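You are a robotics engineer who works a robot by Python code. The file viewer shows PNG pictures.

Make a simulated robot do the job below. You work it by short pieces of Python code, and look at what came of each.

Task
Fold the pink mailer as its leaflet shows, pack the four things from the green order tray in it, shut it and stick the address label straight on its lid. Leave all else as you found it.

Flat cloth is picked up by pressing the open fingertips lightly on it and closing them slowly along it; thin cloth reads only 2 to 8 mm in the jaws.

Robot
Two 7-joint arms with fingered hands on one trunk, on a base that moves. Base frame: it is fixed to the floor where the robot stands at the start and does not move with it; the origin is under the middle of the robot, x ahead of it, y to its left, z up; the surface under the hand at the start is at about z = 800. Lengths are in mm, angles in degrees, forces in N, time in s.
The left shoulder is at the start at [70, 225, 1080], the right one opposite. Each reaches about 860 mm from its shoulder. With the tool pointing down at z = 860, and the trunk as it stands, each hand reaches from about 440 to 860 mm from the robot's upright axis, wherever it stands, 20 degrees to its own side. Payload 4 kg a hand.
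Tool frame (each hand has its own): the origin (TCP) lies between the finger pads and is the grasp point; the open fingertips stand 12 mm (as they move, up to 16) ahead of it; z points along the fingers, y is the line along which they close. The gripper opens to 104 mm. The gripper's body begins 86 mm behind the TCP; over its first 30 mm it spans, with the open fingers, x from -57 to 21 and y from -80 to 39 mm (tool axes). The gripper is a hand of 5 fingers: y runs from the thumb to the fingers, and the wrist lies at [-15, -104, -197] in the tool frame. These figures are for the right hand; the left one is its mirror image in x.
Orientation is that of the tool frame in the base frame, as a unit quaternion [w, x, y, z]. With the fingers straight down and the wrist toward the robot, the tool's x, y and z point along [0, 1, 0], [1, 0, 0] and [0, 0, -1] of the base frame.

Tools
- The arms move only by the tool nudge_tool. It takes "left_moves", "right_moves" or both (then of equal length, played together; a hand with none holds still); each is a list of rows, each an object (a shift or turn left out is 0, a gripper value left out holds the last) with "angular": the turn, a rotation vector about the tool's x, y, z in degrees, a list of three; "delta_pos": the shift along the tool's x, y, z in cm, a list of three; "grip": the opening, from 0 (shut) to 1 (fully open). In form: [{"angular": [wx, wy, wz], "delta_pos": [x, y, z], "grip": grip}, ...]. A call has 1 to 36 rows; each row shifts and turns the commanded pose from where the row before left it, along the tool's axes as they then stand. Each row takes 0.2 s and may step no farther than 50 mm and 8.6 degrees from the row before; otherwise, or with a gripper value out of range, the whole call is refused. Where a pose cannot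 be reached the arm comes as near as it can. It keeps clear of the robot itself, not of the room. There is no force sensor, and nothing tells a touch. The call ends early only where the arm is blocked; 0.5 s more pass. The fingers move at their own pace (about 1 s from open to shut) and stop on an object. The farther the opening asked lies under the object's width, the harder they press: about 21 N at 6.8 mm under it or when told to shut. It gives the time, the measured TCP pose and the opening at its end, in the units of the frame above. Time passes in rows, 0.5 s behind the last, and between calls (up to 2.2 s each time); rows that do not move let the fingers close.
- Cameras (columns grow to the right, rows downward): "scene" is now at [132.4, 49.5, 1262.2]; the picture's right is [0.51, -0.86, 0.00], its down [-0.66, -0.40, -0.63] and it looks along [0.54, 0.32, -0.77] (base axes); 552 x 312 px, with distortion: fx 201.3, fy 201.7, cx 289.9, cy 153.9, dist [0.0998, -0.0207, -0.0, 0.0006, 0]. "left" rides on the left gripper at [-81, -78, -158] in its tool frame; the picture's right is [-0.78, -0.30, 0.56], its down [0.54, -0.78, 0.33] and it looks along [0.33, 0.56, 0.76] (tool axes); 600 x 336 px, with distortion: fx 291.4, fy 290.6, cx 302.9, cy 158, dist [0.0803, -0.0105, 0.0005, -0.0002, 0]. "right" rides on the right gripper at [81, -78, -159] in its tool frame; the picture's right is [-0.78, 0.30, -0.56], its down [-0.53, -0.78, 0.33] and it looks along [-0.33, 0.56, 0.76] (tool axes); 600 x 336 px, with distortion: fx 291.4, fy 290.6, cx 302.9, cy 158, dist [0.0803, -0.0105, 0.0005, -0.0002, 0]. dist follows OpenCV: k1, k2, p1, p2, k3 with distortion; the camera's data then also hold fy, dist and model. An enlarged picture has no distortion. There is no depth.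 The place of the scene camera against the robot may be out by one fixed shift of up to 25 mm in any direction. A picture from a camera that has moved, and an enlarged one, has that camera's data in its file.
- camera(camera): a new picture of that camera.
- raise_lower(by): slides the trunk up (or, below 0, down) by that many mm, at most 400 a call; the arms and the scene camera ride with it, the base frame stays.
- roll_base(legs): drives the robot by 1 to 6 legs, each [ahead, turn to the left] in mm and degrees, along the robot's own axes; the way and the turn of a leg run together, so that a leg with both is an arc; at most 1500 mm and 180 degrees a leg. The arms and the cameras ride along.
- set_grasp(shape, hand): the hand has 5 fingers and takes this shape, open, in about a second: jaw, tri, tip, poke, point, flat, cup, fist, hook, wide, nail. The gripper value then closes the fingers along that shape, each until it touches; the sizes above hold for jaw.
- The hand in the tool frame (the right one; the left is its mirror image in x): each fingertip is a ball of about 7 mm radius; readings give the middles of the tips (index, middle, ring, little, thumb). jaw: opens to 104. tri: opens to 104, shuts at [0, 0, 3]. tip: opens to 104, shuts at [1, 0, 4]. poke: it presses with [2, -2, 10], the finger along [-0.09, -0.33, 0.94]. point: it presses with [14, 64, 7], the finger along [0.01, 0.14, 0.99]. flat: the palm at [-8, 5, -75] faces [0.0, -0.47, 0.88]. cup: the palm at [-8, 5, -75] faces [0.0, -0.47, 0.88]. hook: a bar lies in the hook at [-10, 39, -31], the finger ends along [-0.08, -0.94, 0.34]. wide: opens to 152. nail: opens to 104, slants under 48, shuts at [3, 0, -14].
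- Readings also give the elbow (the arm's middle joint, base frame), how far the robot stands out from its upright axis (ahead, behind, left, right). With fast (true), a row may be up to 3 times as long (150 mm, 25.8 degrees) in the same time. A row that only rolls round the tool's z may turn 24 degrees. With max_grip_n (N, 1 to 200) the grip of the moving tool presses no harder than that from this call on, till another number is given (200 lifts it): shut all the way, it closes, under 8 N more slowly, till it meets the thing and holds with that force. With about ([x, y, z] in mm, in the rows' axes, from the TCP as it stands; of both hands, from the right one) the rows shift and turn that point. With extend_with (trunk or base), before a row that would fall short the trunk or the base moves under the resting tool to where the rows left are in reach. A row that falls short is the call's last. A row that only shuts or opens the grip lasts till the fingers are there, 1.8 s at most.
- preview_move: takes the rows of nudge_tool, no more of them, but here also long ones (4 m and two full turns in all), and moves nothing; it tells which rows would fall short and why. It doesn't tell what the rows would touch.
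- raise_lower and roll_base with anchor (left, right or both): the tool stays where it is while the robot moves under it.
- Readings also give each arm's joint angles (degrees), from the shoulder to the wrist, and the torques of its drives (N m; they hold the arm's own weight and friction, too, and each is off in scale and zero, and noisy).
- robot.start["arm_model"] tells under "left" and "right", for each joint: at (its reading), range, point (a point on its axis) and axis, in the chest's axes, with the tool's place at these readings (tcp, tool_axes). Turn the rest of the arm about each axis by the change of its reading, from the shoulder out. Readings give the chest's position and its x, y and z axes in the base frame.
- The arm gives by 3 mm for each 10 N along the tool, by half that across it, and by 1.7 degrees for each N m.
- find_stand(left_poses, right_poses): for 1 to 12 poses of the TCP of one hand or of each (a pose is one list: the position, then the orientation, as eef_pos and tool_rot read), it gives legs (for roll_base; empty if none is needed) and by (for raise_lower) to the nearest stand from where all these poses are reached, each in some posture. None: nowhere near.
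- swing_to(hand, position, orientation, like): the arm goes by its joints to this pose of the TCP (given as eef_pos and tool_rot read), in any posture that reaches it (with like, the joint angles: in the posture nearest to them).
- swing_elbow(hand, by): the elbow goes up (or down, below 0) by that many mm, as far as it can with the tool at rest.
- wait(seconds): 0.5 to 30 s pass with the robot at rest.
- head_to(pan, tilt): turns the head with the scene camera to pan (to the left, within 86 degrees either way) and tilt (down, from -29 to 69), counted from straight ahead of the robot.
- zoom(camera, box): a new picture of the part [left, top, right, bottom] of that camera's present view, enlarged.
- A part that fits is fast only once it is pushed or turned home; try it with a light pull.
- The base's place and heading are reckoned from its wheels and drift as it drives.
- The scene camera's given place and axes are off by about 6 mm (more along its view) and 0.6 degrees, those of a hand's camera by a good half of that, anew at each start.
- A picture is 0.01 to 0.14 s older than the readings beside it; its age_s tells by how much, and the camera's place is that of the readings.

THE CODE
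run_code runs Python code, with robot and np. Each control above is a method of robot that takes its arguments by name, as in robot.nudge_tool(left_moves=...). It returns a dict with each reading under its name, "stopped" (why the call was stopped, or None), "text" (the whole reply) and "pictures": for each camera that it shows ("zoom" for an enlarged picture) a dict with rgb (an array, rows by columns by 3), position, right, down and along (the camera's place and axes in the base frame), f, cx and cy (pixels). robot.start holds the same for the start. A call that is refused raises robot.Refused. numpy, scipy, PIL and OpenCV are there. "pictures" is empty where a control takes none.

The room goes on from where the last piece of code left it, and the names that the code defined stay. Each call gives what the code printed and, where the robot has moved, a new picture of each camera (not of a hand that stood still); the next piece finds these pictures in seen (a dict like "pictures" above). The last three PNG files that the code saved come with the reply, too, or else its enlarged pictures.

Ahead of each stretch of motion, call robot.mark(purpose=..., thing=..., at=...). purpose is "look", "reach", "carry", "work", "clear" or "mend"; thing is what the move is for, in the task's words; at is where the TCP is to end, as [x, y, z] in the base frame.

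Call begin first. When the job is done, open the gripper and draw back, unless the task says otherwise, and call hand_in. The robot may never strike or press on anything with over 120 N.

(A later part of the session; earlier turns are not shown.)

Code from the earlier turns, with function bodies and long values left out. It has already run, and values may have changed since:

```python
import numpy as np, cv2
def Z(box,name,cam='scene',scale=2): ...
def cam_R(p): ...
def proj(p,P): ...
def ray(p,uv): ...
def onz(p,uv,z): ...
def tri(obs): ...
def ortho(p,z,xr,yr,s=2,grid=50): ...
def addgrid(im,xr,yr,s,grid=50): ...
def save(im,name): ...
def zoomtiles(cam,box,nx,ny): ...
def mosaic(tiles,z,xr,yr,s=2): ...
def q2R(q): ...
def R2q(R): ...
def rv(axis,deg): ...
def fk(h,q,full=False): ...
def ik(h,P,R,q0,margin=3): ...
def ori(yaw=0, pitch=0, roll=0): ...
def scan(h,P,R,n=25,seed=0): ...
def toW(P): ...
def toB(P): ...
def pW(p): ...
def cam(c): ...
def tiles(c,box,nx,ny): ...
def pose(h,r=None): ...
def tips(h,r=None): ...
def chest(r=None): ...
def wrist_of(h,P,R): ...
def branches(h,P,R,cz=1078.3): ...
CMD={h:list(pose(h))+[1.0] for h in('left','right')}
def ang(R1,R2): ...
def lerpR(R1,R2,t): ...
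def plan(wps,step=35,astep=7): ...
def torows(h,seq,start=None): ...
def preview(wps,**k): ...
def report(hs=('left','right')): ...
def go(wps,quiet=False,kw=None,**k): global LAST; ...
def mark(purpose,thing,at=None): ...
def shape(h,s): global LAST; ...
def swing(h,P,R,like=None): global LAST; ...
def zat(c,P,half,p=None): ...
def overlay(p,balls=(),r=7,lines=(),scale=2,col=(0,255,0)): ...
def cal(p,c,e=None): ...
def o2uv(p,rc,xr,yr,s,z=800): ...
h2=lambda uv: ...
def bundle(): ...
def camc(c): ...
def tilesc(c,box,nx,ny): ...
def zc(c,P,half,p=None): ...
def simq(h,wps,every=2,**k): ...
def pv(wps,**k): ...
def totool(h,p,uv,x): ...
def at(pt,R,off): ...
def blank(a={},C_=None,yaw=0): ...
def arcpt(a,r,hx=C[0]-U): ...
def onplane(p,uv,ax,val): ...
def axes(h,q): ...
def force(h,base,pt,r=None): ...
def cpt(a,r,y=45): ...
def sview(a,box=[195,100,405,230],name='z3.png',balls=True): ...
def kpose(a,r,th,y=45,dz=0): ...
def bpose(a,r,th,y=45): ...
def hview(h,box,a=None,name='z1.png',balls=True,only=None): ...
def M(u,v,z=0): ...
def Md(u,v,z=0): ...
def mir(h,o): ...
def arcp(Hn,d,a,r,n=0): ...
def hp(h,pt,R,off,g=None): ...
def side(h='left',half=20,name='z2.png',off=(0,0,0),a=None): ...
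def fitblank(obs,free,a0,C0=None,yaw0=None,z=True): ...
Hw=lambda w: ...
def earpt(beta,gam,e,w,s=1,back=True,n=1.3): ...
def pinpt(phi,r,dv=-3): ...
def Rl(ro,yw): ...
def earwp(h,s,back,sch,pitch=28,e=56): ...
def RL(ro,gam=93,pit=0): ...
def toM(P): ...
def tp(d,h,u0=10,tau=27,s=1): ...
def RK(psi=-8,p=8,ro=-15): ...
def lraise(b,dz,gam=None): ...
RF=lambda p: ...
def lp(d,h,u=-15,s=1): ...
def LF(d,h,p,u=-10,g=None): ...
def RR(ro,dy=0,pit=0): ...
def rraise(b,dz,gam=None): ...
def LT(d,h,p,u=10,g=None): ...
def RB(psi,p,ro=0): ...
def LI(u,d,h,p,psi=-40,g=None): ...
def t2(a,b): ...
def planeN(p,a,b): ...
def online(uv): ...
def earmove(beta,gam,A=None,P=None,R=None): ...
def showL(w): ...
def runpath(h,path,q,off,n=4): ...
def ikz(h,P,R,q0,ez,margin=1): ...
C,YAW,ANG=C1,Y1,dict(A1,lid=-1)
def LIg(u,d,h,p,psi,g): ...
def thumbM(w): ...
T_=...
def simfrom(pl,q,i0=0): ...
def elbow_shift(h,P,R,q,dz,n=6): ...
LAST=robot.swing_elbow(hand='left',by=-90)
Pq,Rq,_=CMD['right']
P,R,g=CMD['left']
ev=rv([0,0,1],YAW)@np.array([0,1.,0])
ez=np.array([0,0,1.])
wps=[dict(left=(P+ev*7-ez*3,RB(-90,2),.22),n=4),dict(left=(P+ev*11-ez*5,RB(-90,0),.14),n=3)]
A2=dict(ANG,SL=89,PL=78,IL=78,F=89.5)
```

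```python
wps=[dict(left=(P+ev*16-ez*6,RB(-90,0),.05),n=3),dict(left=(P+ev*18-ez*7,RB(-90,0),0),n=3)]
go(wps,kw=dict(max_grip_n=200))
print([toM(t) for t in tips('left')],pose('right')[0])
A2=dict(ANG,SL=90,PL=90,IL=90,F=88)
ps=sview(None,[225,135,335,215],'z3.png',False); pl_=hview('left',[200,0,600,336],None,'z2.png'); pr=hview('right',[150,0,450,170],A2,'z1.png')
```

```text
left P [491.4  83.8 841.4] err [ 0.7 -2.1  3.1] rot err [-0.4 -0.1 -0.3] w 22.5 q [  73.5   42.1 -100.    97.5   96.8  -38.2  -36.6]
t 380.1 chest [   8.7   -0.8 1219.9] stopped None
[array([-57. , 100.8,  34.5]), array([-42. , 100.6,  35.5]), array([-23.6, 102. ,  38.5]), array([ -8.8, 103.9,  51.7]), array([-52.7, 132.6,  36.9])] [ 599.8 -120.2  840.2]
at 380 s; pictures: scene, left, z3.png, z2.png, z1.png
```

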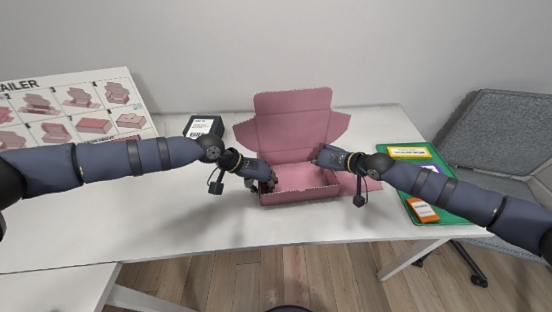

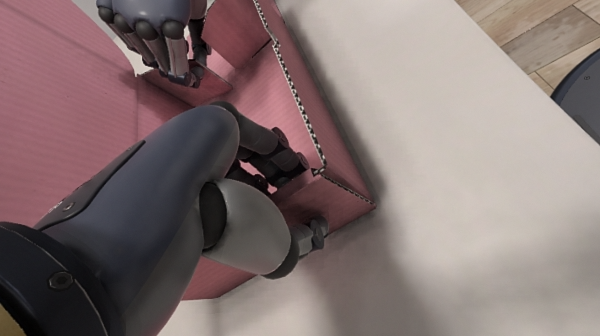

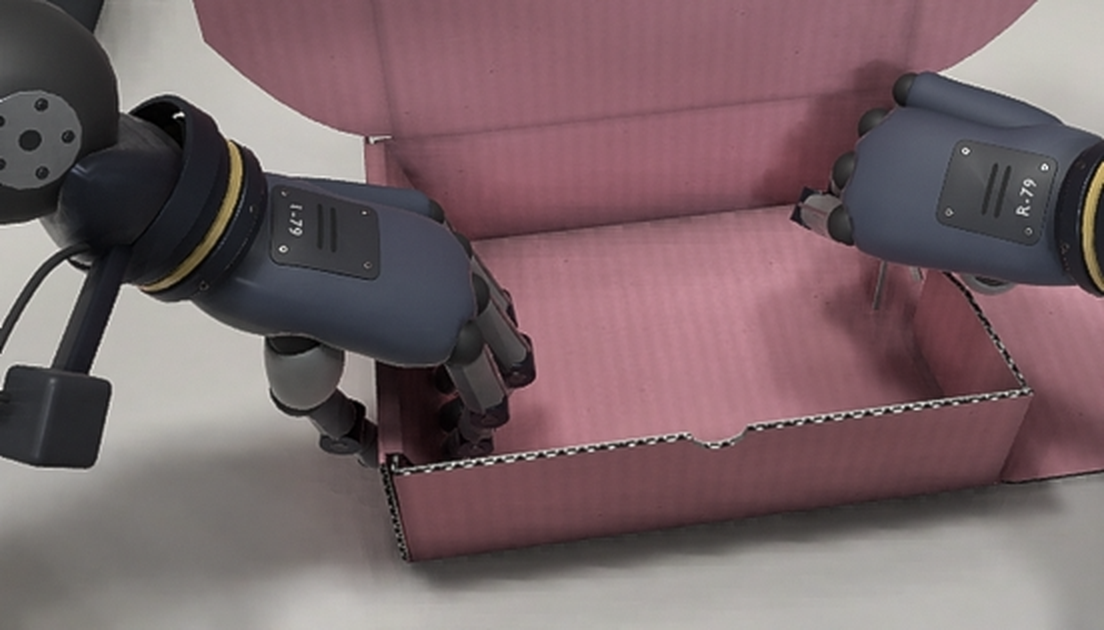

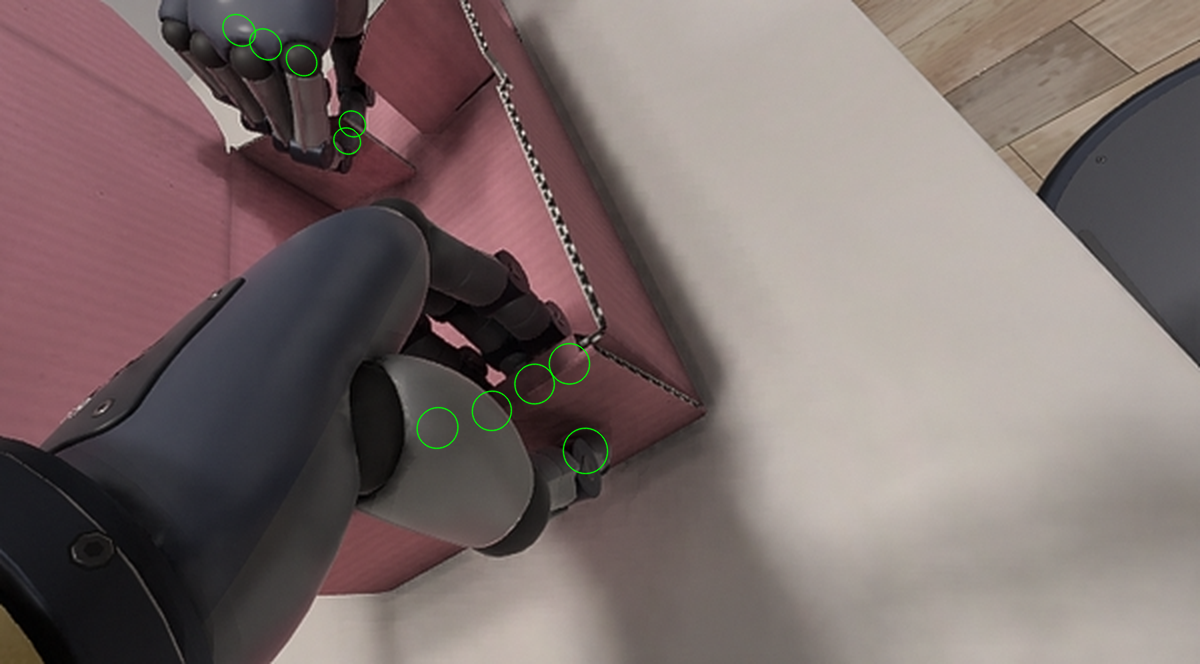

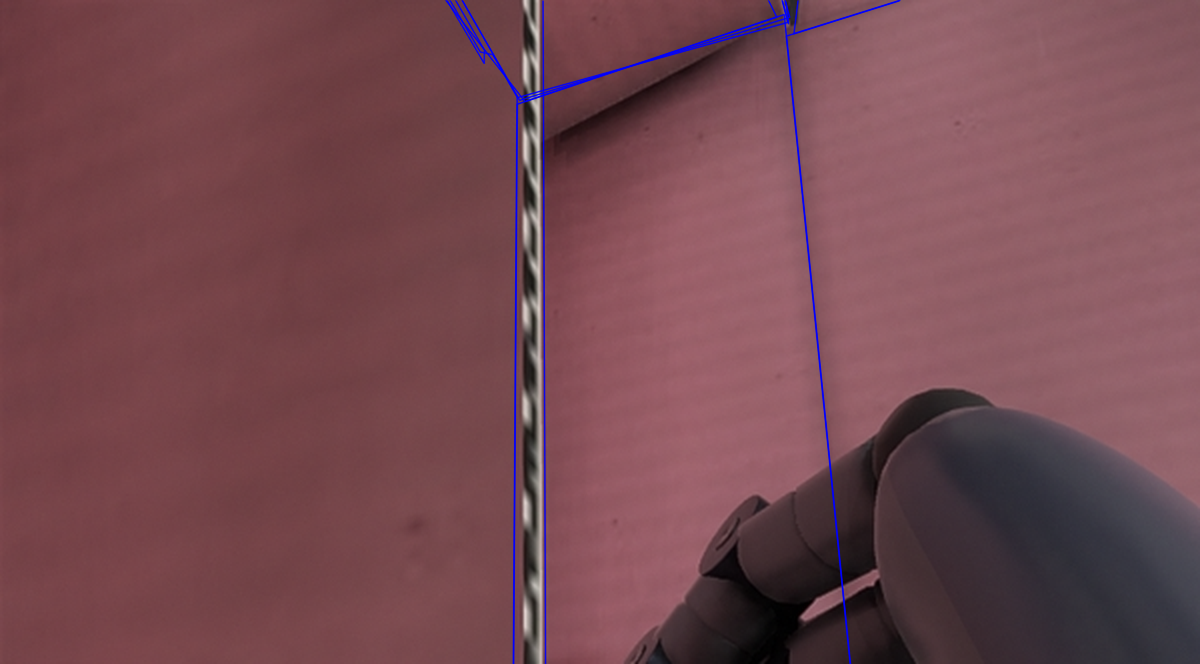

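```python
LAST=robot.wait(seconds=0.8); report(('left',))
print([toM(t) for t in tips('left')],pose('right')[0]); PL_,RL_=pose('left'); print((tips('left')-PL_)@RL_)
pa=sview(None,[250,150,310,210],'z3.png',False); pb=hview('left',[330,130,450,230],None,'z2.png',False)
```

```text
left P [491.5  83.6 841.5] err [ 0.8 -2.2  3.2] rot err [-0.4 -0.1 -0.3] w 22.1 q [  73.5   42.1 -100.    97.6   96.8  -38.1  -36.5]
t 380.9 chest [   8.7   -0.8 1219.8] stopped None
[array([-57.4, 101.7,  35.3]), array([-40.4, 101.1,  36.1]), array([-23.9, 101.4,  38.8]), array([ -8.7, 103.8,  51.8]), array([-51.6, 132.8,  37.8])] [ 599.8 -120.3  840.2]
[[ -6.1  18.8   3.9]
 [ 10.9  19.3   3.1]
 [ 27.4  19.    0.4]
 [ 42.6  16.6 -12.6]
 [ -0.4 -12.3   1.2]]
at 381 s; pictures: scene, z3.png, z2.png
```

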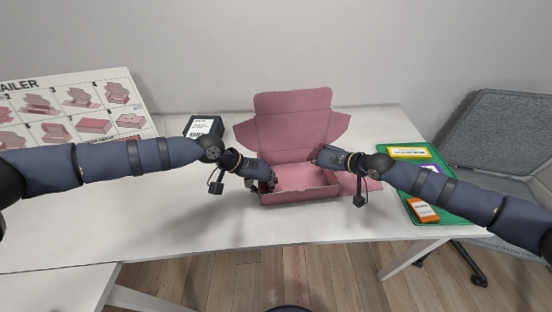

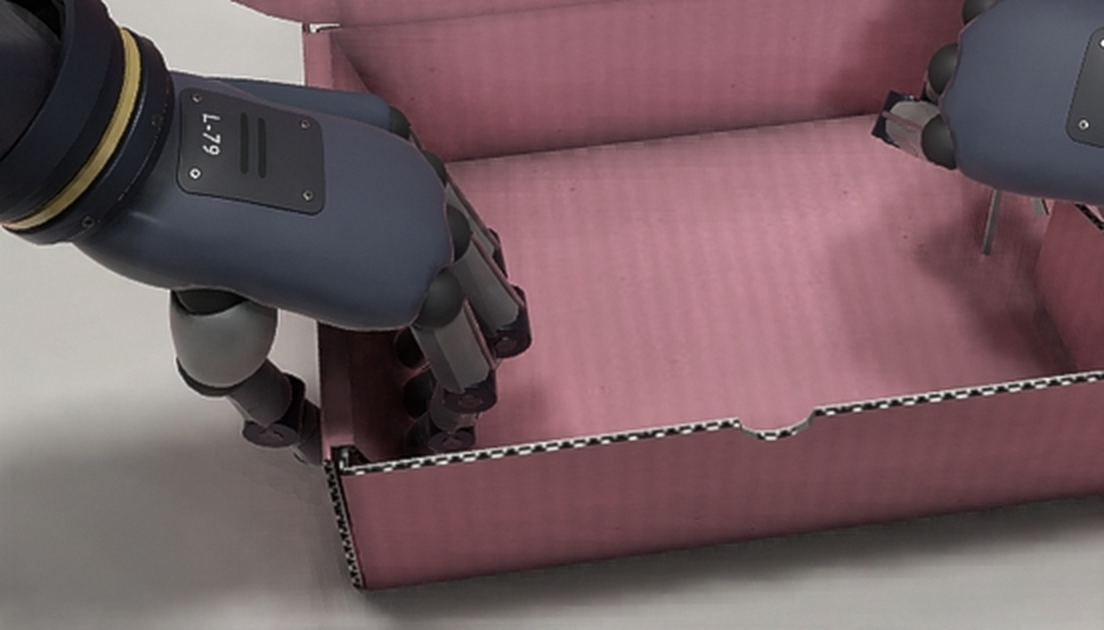

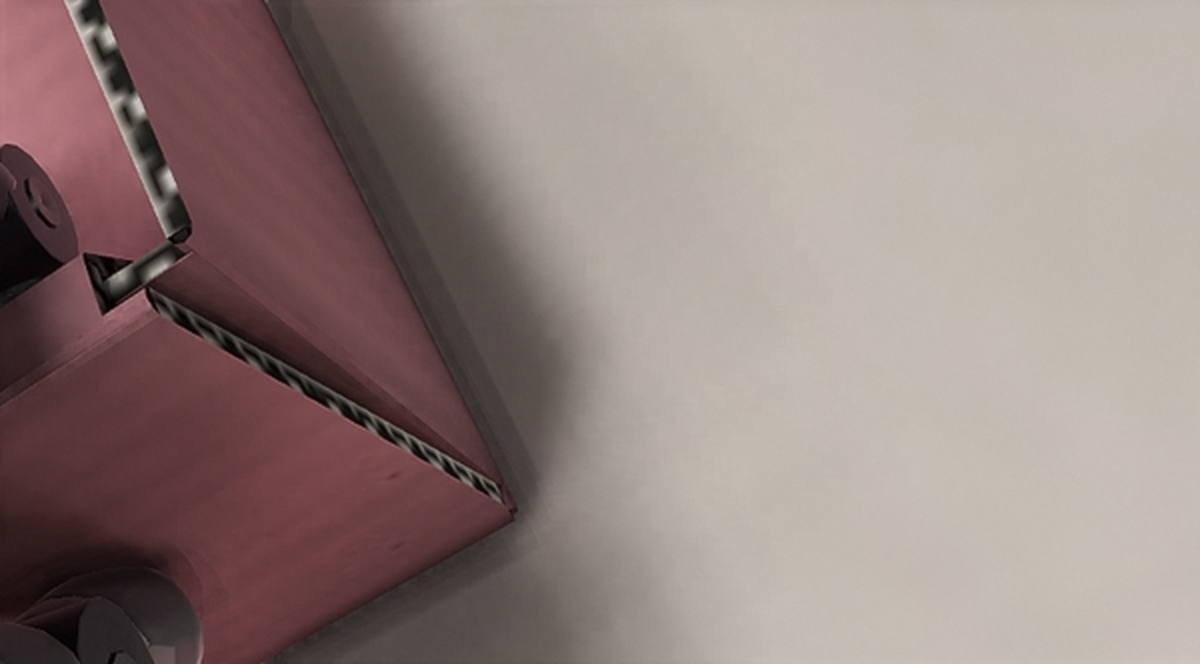

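```python
Pc,Rc,_=CMD['left']
wps=[dict(left=(Pc-ev*5+ez*1,Rc,.2),n=3),dict(left=(Pc-ev*5-ez*9,Rc,.2),n=3)]
go(wps); print([toM(t) for t in tips('left')])
go([dict(left=(Pc-ev*2.5-ez*8,Rc,0),n=3),dict(left=(Pc-ev*1*1.0-ez*8,Rc,0),n=3)])
print([toM(t) for t in tips('left')],pose('right')[0]); PL_,RL_=pose('left'); print((tips('left')-PL_)@RL_)
pa=sview(None,[250,150,310,210],'z3.png',False); pb=hview('left',[300,100,450,230],None,'z2.png',False); pr=hview('right',[150,0,450,170],A2,'z1.png')
```

```text
left P [491.6  80.8 836.1] err [ 0.2 -0.1  6.8] rot err [-0.4 -0.3 -0. ] w 23.7 q [  74.    41.1 -101.7   96.8   97.   -36.7  -36.3]
t 382.5 chest [   7.6   -0.4 1220.3] stopped None
[array([-57.1,  99. ,  30.8]), array([-40.3,  97.9,  30.6]), array([-24.3,  98.3,  34.4]), array([ -9. , 101.2,  46.6]), array([-49.8, 133.8,  31.6])]
left P [490.5  81.7 835.9] err [-0.3 -3.1  5.6] rot err [-0.5 -0.2 -0.1] w 21.9 q [  73.8   41.5 -101.4   96.8   97.5  -36.8  -37.2]
t 384.0 chest [   7.9   -0.9 1220.2] stopped None
[array([-58.1, 100.1,  30.7]), array([-41.3,  98.4,  31.2]), array([-25.4,  99.9,  33.5]), array([ -9.9, 102.2,  46.3]), array([-52.6, 132.7,  31.2])] [ 599.4 -120.3  840.2]
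[[ -5.6  18.7   3. ]
 [ 11.2  20.3   2.5]
 [ 27.1  18.8   0.2]
 [ 42.6  16.6 -12.6]
 [ -0.2 -13.9   2.2]]
at 384 s; pictures: scene, left, z3.png, z2.png, z1.png
```

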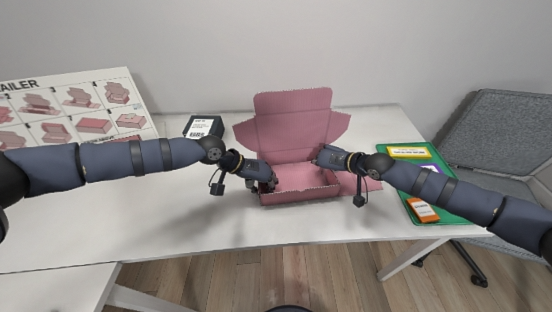

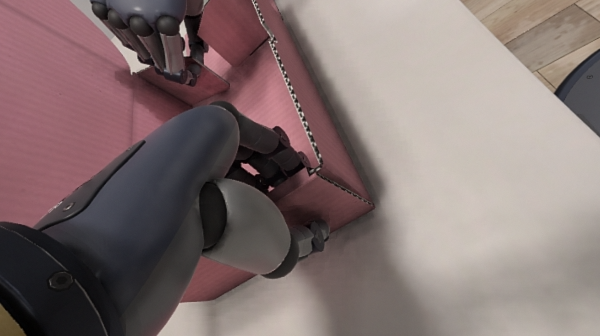

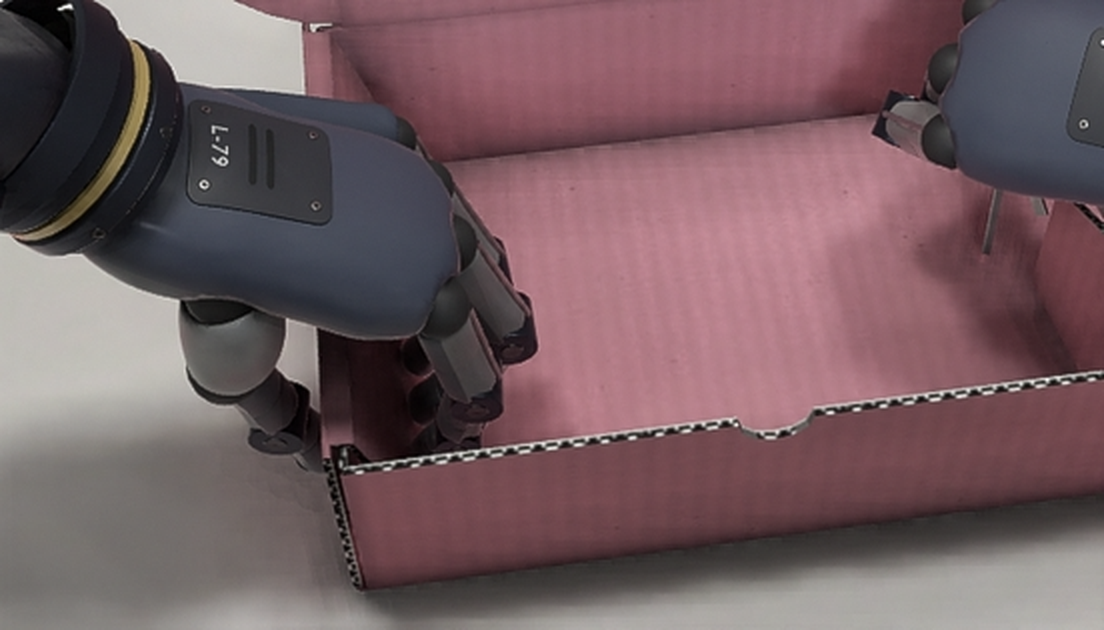

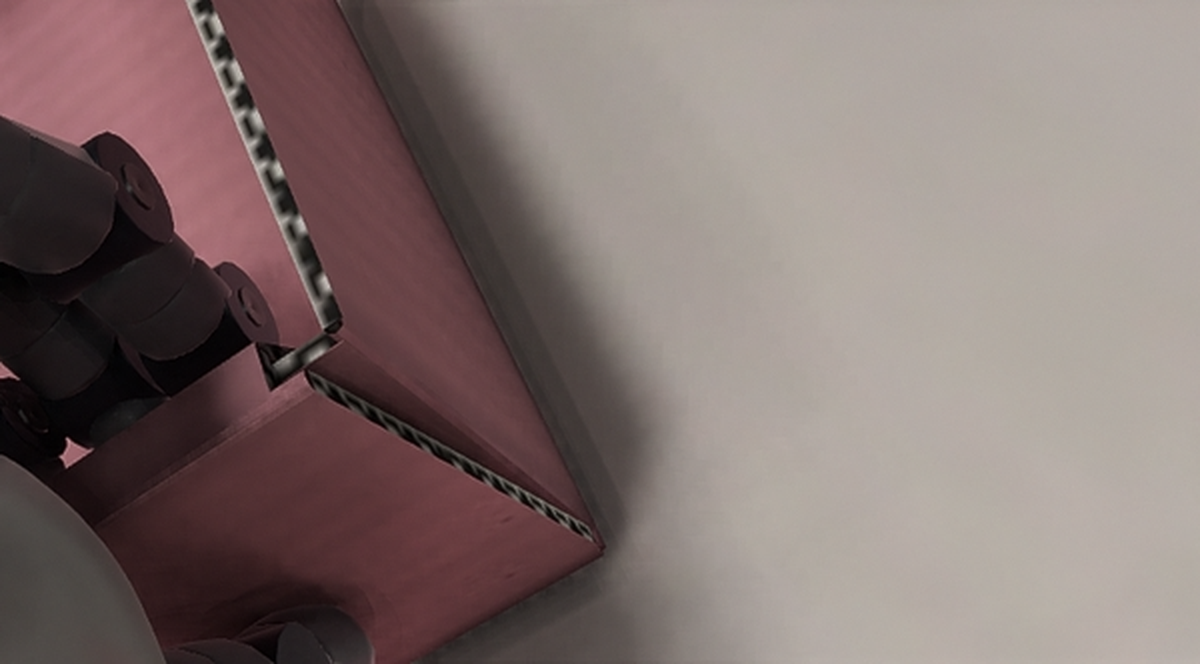

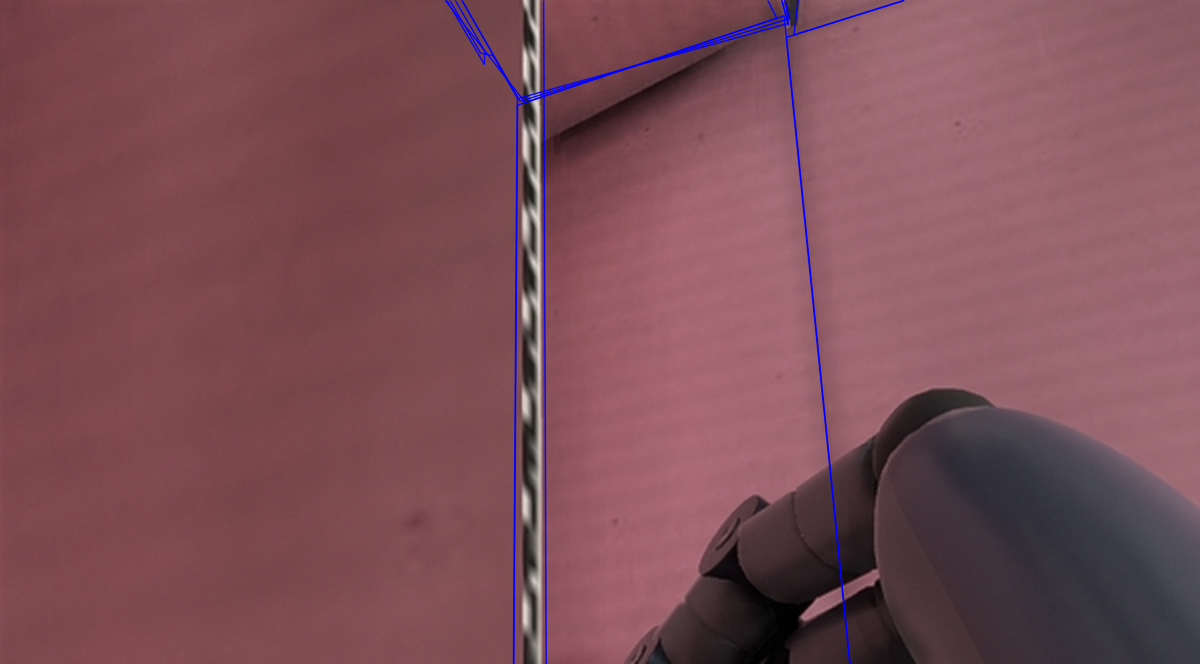

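```python
print(toM(pose('left')[0]),toM(CMD['left'][0]))
Rc=RB(-90,0)
wps=[dict(left=(M(-50,114.5,31),Rc,.28),n=3),dict(left=(M(-48,113,15),Rc,.28),n=4),dict(left=(M(-48,113,17.5),Rc,.28),n=2)]
go(wps); print([toM(t) for t in tips('left')])
go([dict(left=(M(-48,114.5,18),Rc,0),n=3),dict(n=3)])
print([toM(t) for t in tips('left')],pose('right')[0]); PL_,RL_=pose('left'); print((tips('left')-PL_)@RL_)
pa=sview(None,[250,150,310,210],'z3.png',False); pb=hview('left',[300,100,450,230],None,'z2.png',False); pr=hview('right',[150,0,450,170],A2,'z1.png')
```

```text
[-52.5 118.8  33.5] [-51.7 121.8  27.9]
left P [494.   77.1 819.5] err [-1.7  0.5 -0.4] rot err [ 0.  0. -0.] w 30.0 q [  72.2   39.4 -101.4   94.    97.   -36.4  -37.7]
t 386.2 chest [   7.1    0.4 1219.8] stopped None
[array([-55.7,  90.4,  13.1]), array([-38.1,  90.7,  13.3]), array([-22.8,  91.6,  16.8]), array([-7.2, 92.6, 28.9]), array([-50. , 133.6,  14.4])]
left P [494.1  79.2 820.5] err [-1.4  1.   0.1] rot err [ 0.   0.1 -0.1] w 24.5 q [  72.2   39.8 -101.2   94.1   97.3  -36.7  -38.3]
t 387.9 chest [   7.4    0.3 1219.8] stopped None
[array([-54.4,  97. ,  15.4]), array([-37.9,  96.2,  15.7]), array([-21.4,  97.7,  19.2]), array([-7.1, 95.3, 29.7]), array([-49.9, 130.7,  15.1])] [ 601.2 -120.3  840.5]
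[[ -5.1  18.7   2.7]
 [ 11.4  19.5   2.4]
 [ 27.9  18.   -1.2]
 [ 42.2  20.3 -11.7]
 [ -0.7 -15.    3. ]]
at 388 s; pictures: scene, left, z3.png, z2.png, z1.png
```

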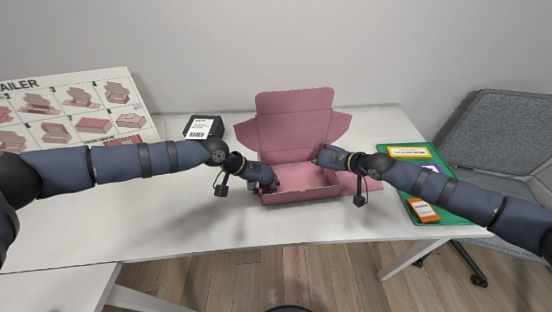

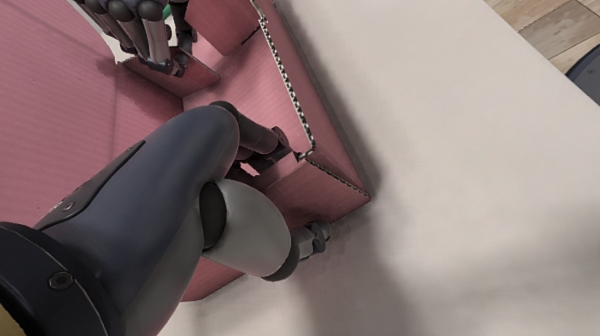

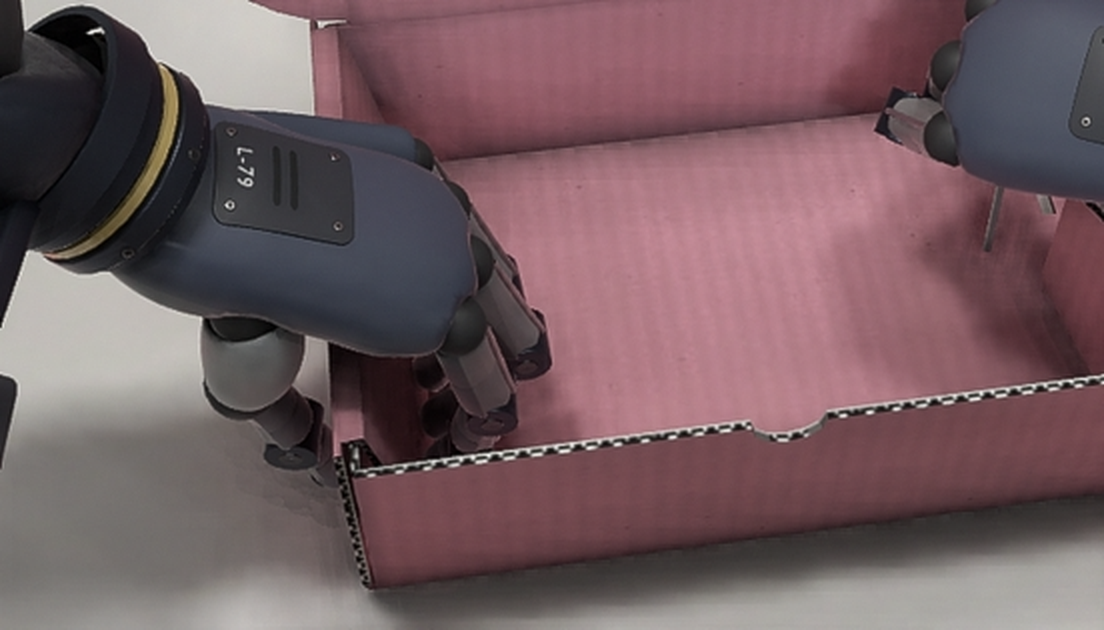

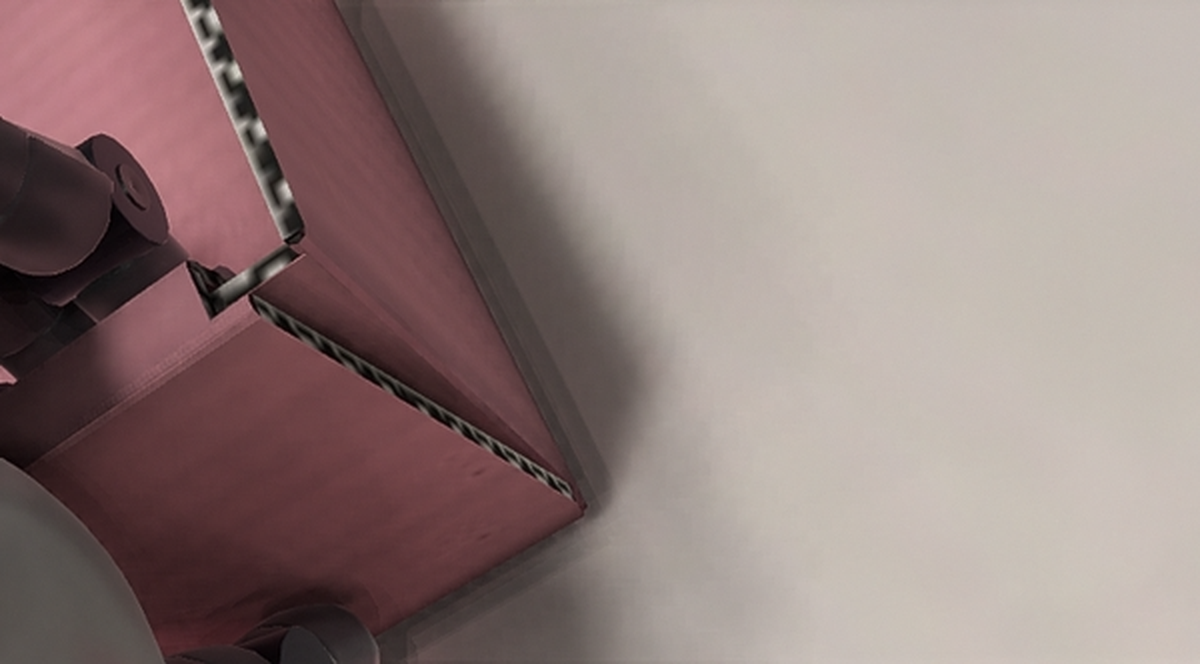

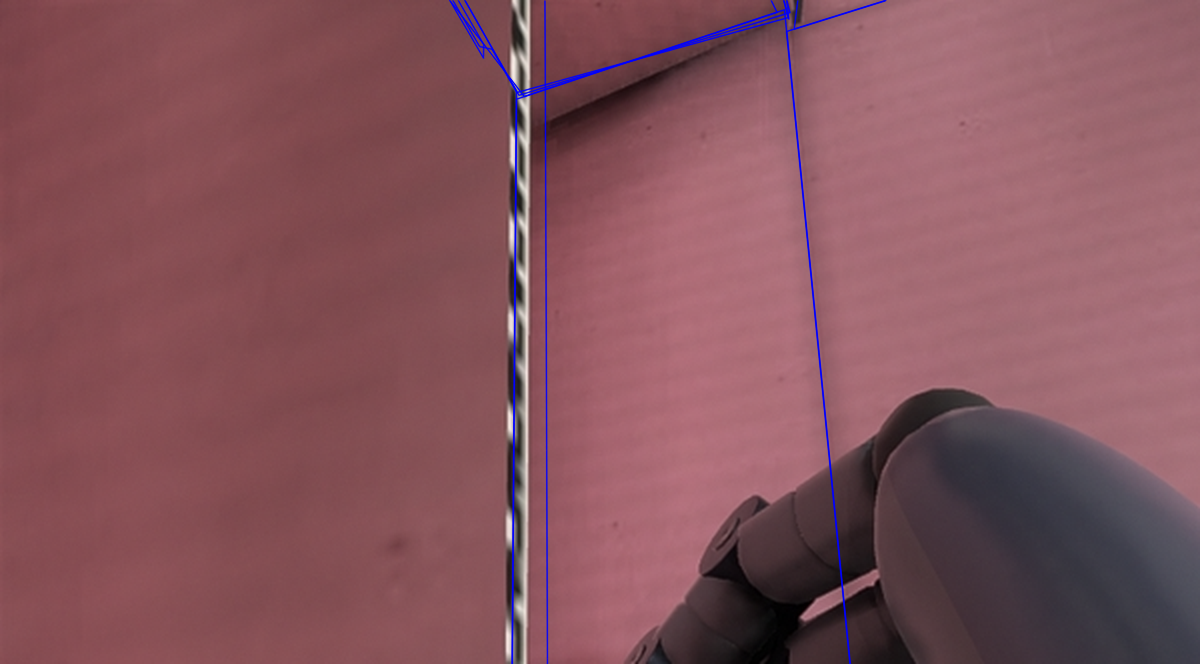

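```python
TLs=np.array(LAST['left_joint torques'])
for p_,v_,z_ in ((7,114.5,18.5),(14,115,19)):
    go([dict(left=(M(-48,v_,z_),RB(-90,p_),0),n=3)])
    print([toM(t) for t in tips('left')],pose('right')[0]); PL_,RL_=pose('left'); print(((tips('left')-PL_)@RL_).round(1).tolist())
pa=sview(None,[250,150,310,210],'z3.png',False); pb=hview('left',[300,100,450,230],None,'z2.png',False); pr=hview('right',[150,0,450,170],A2,'z1.png')
```

```text
left P [493.   79.  821.2] err [-2.5  0.9  0.3] rot err [ 0.4  0.3 -0.1] w 22.2 q [ 67.1  42.7 -96.5  93.9 104.2 -34.  -48.3]
t 389.2 chest [   7.5    0.2 1219.8] stopped None
[array([-55.8,  98.5,  16.9]), array([-40.4,  98.7,  19. ]), array([-22.9,  99.5,  21.4]), array([-7.7, 99.1, 33.1]), array([-51.1, 127.4,  16.4])] [ 602.3 -119.7  841.2]
[[-5.4, 16.9, 3.9], [10.0, 16.9, 1.7], [27.5, 16.4, -0.9], [42.7, 18.1, -12.5], [-0.7, -11.9, 1.1]]
left P [495.   80.4 819.9] err [-0.5  1.7 -1.5] rot err [ 0.4  0.1 -0.3] w 19.9 q [ 60.1  44.9 -89.5  92.4 113.2 -33.3 -61.6]
t 390.4 chest [   7.5    0.2 1219.8] stopped None
[array([-54.5, 101.7,  18. ]), array([-36.9, 100.9,  19.2]), array([-21.8, 102.3,  20.8]), array([ -5.6, 101.9,  33.9]), array([-49.5, 126.5,  14.4])] [ 602.4 -120.1  841. ]
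[[-6.2, 14.8, 3.1], [11.4, 15.8, 2.1], [26.5, 14.7, 0.1], [42.7, 18.1, -12.5], [-1.3, -10.2, 0.7]]
at 391 s; pictures: scene, left, z3.png, z2.png, z1.png
```

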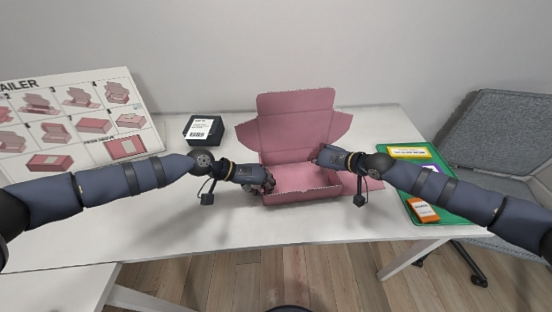

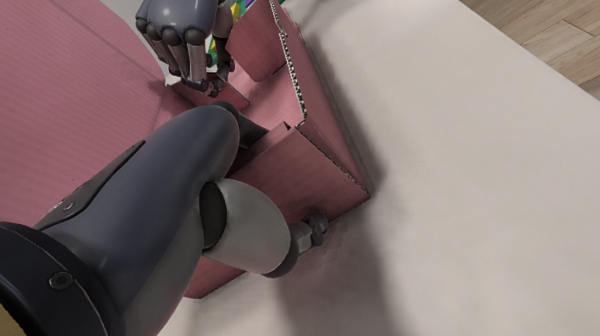

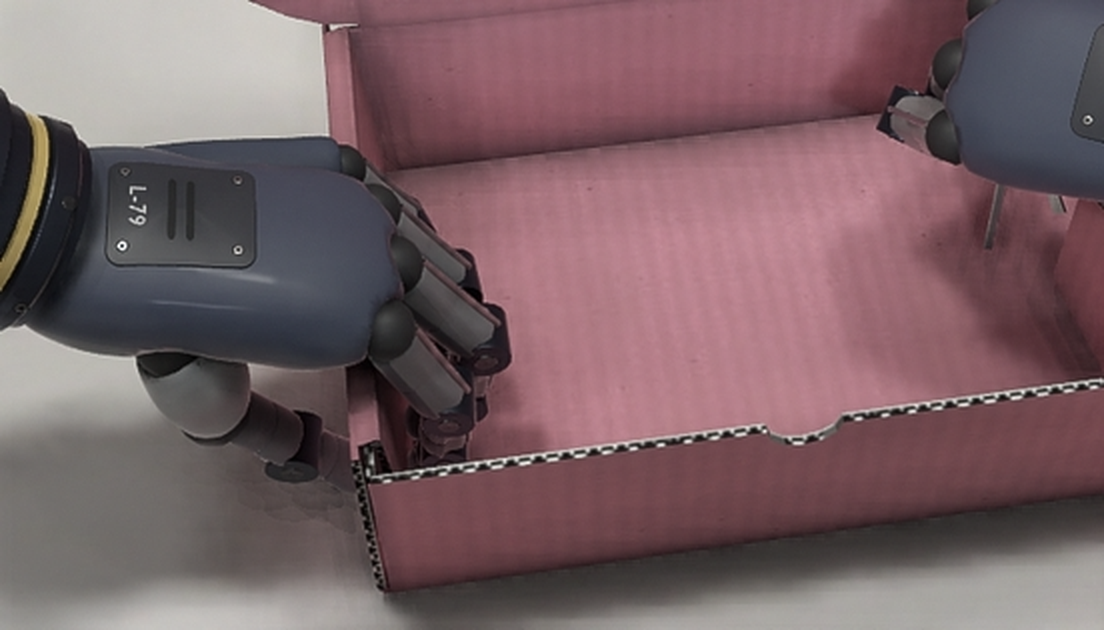

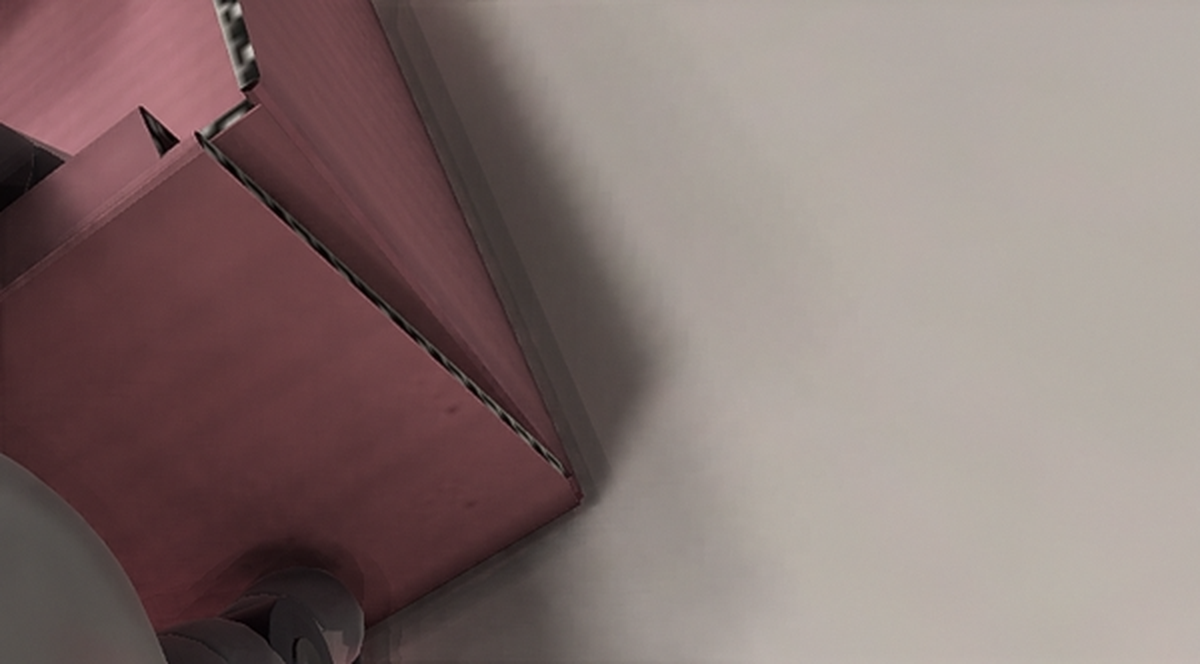

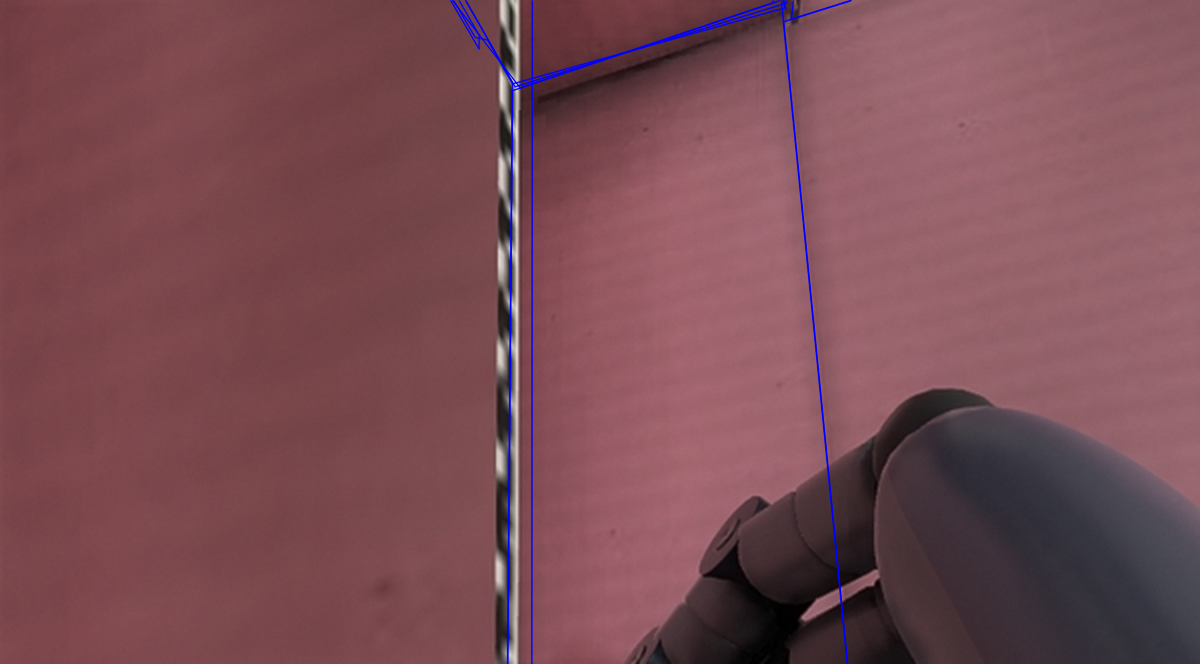

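```python
go([dict(left=(M(-46,114,18),RB(-90,8),.14),n=2),dict(left=(M(-46,114,18),RB(-90,0),.14),n=2)]); print([toM(t) for t in tips('left')])
go([dict(left=(M(-46,115.5,18),RB(-90,0),0),n=3),dict(left=(M(-46,117,19),RB(-90,12),0),n=4)])
print([toM(t) for t in tips('left')],pose('right')[0]); PL_,RL_=pose('left'); print(((tips('left')-PL_)@RL_).round(1).tolist())
pa=sview(None,[250,150,310,210],'z3.png',False); pb=hview('left',[300,80,450,210],None,'z2.png',False); pr=hview('right',[150,0,450,170],A2,'z1.png')
```

```text
left P [496.7  79.1 821.7] err [-0.9  1.2  1.3] rot err [0.  0.  0.1] w 16.3 q [  72.5   39.5 -101.8   93.8   97.6  -36.1  -38.1]
t 392.0 chest [   7.5    0.  1220.3] stopped None
[array([-52.3, 101.9,  17.2]), array([-35.8, 100.9,  17.4]), array([-19.3, 102.9,  20.2]), array([-4.9, 99.8, 30.7]), array([-46.1, 126.3,  17.9])]
left P [494.4  81.4 819.8] err [-2.8  0.5 -1.6] rot err [ 0.7  0.3 -0.5] w 11.8 q [ 62.8  44.2 -92.1  92.3 111.3 -34.  -58.3]
t 393.8 chest [   8.5   -0.3 1219. ] stopped None
[array([-54.4, 106.3,  16.5]), array([-38.8, 105.1,  18.2]), array([-22. , 105.5,  21.1]), array([ -6.1, 106.7,  31.7]), array([-48.4, 125.5,  14.6])] [ 602.1 -121.7  840.2]
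[[-5.6, 11.2, 3.2], [10.0, 12.6, 1.6], [26.8, 12.7, -1.4], [42.6, 13.4, -12.1], [0.2, -8.0, 1.3]]
at 394 s; pictures: scene, left, z3.png, z2.png, z1.png
```

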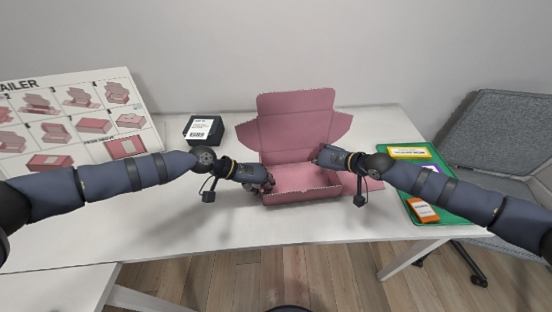

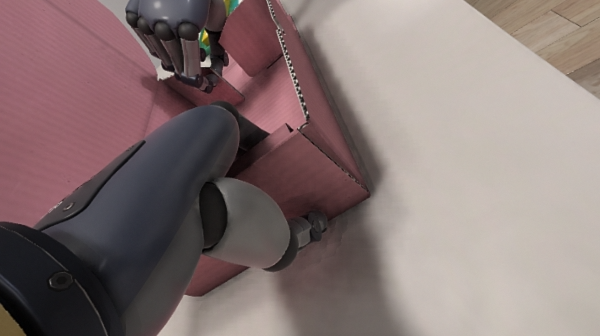

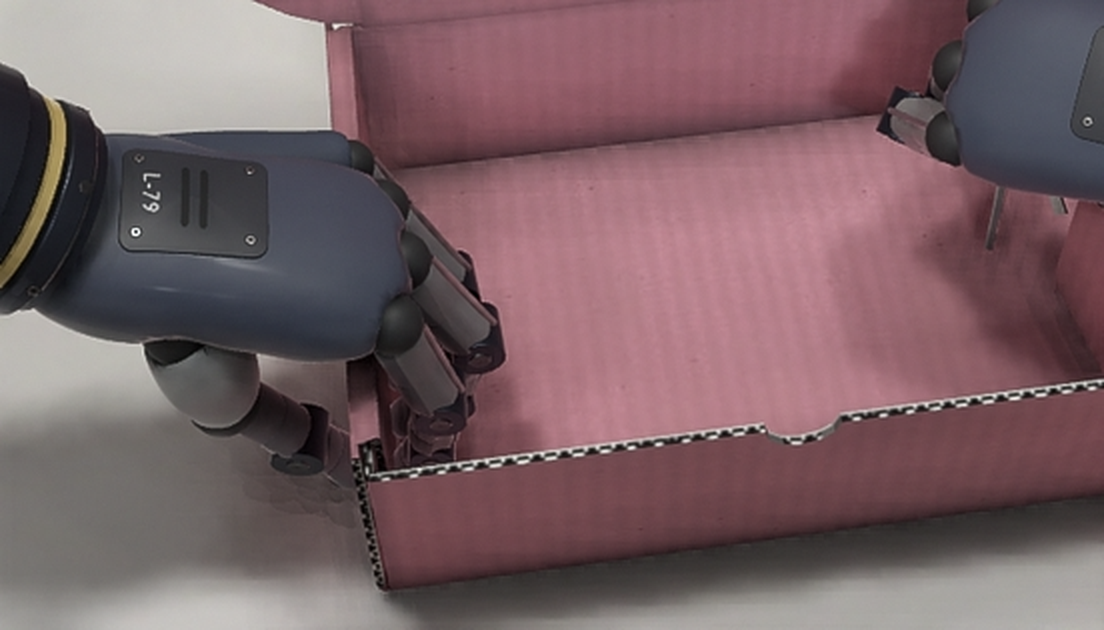

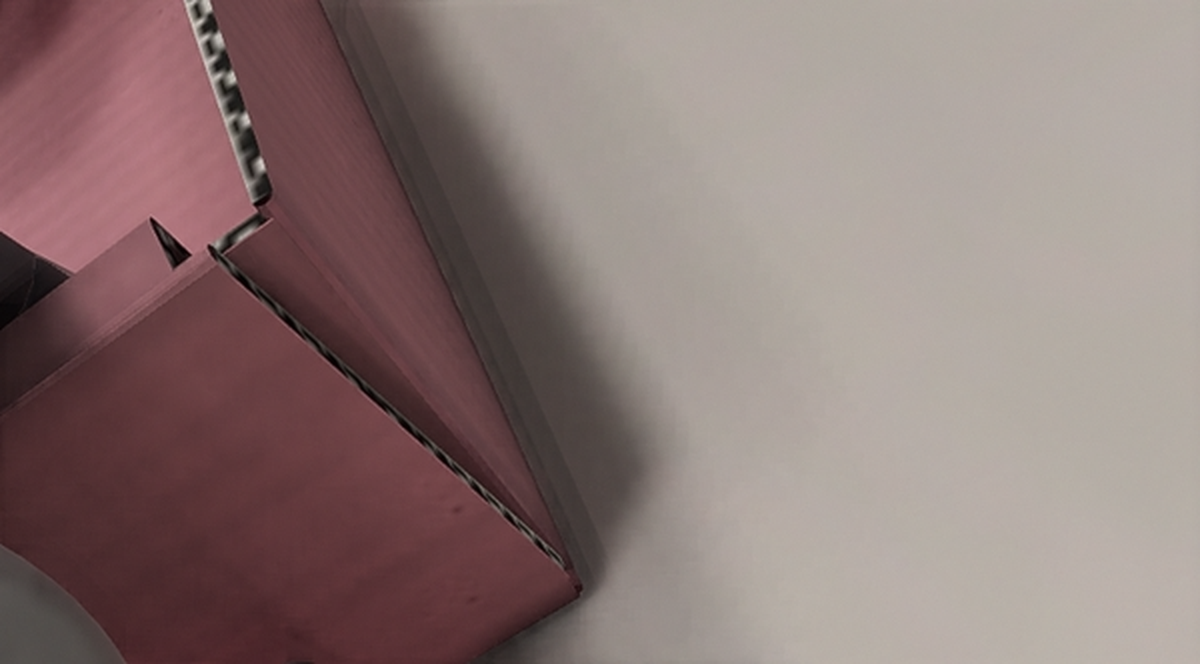

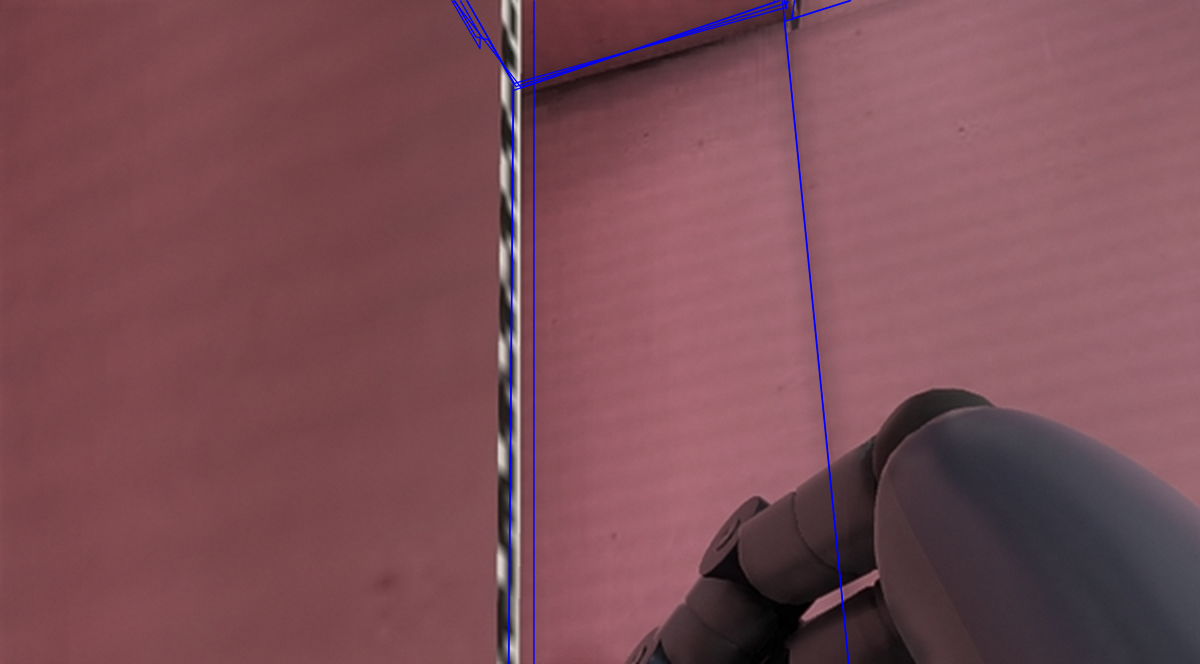

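```python
go([dict(left=(M(-47,116.5,18),RB(-90,4),0),n=2),dict(left=(M(-47,116,17),RB(-90,-8),0),n=4)],kw=dict(max_grip_n=8))
print([toM(t) for t in tips('left')],pose('right')[0]); PL_,RL_=pose('left'); print(((tips('left')-PL_)@RL_).round(1).tolist())
pa=sview(None,[250,150,310,210],'z3.png',False); pb=hview('left',[290,100,440,230],None,'z2.png',False); pr=hview('right',[150,0,450,170],A2,'z1.png')
```

```text
left P [494.5  80.5 820.4] err [-1.8  0.8  1. ] rot err [-0.  -0.1 -0.2] w 11.2 q [  78.    35.2 -107.5   93.6   92.4  -39.8  -28.6]
t 395.5 chest [   8.8   -0.5 1219.6] stopped None
[array([-54.3, 106.4,  13.3]), array([-38.7, 104.7,  14.7]), array([-21.4, 105.6,  17.7]), array([ -7. , 102.8,  29.3]), array([-48.5, 127.3,  16.5])] [ 601.9 -122.   840.7]
[[-5.6, 11.2, 3.2], [10.0, 12.6, 1.6], [27.3, 11.3, -1.2], [41.7, 12.4, -13.1], [0.1, -10.0, 2.9]]
at 395 s; pictures: scene, left, z3.png, z2.png, z1.png
```

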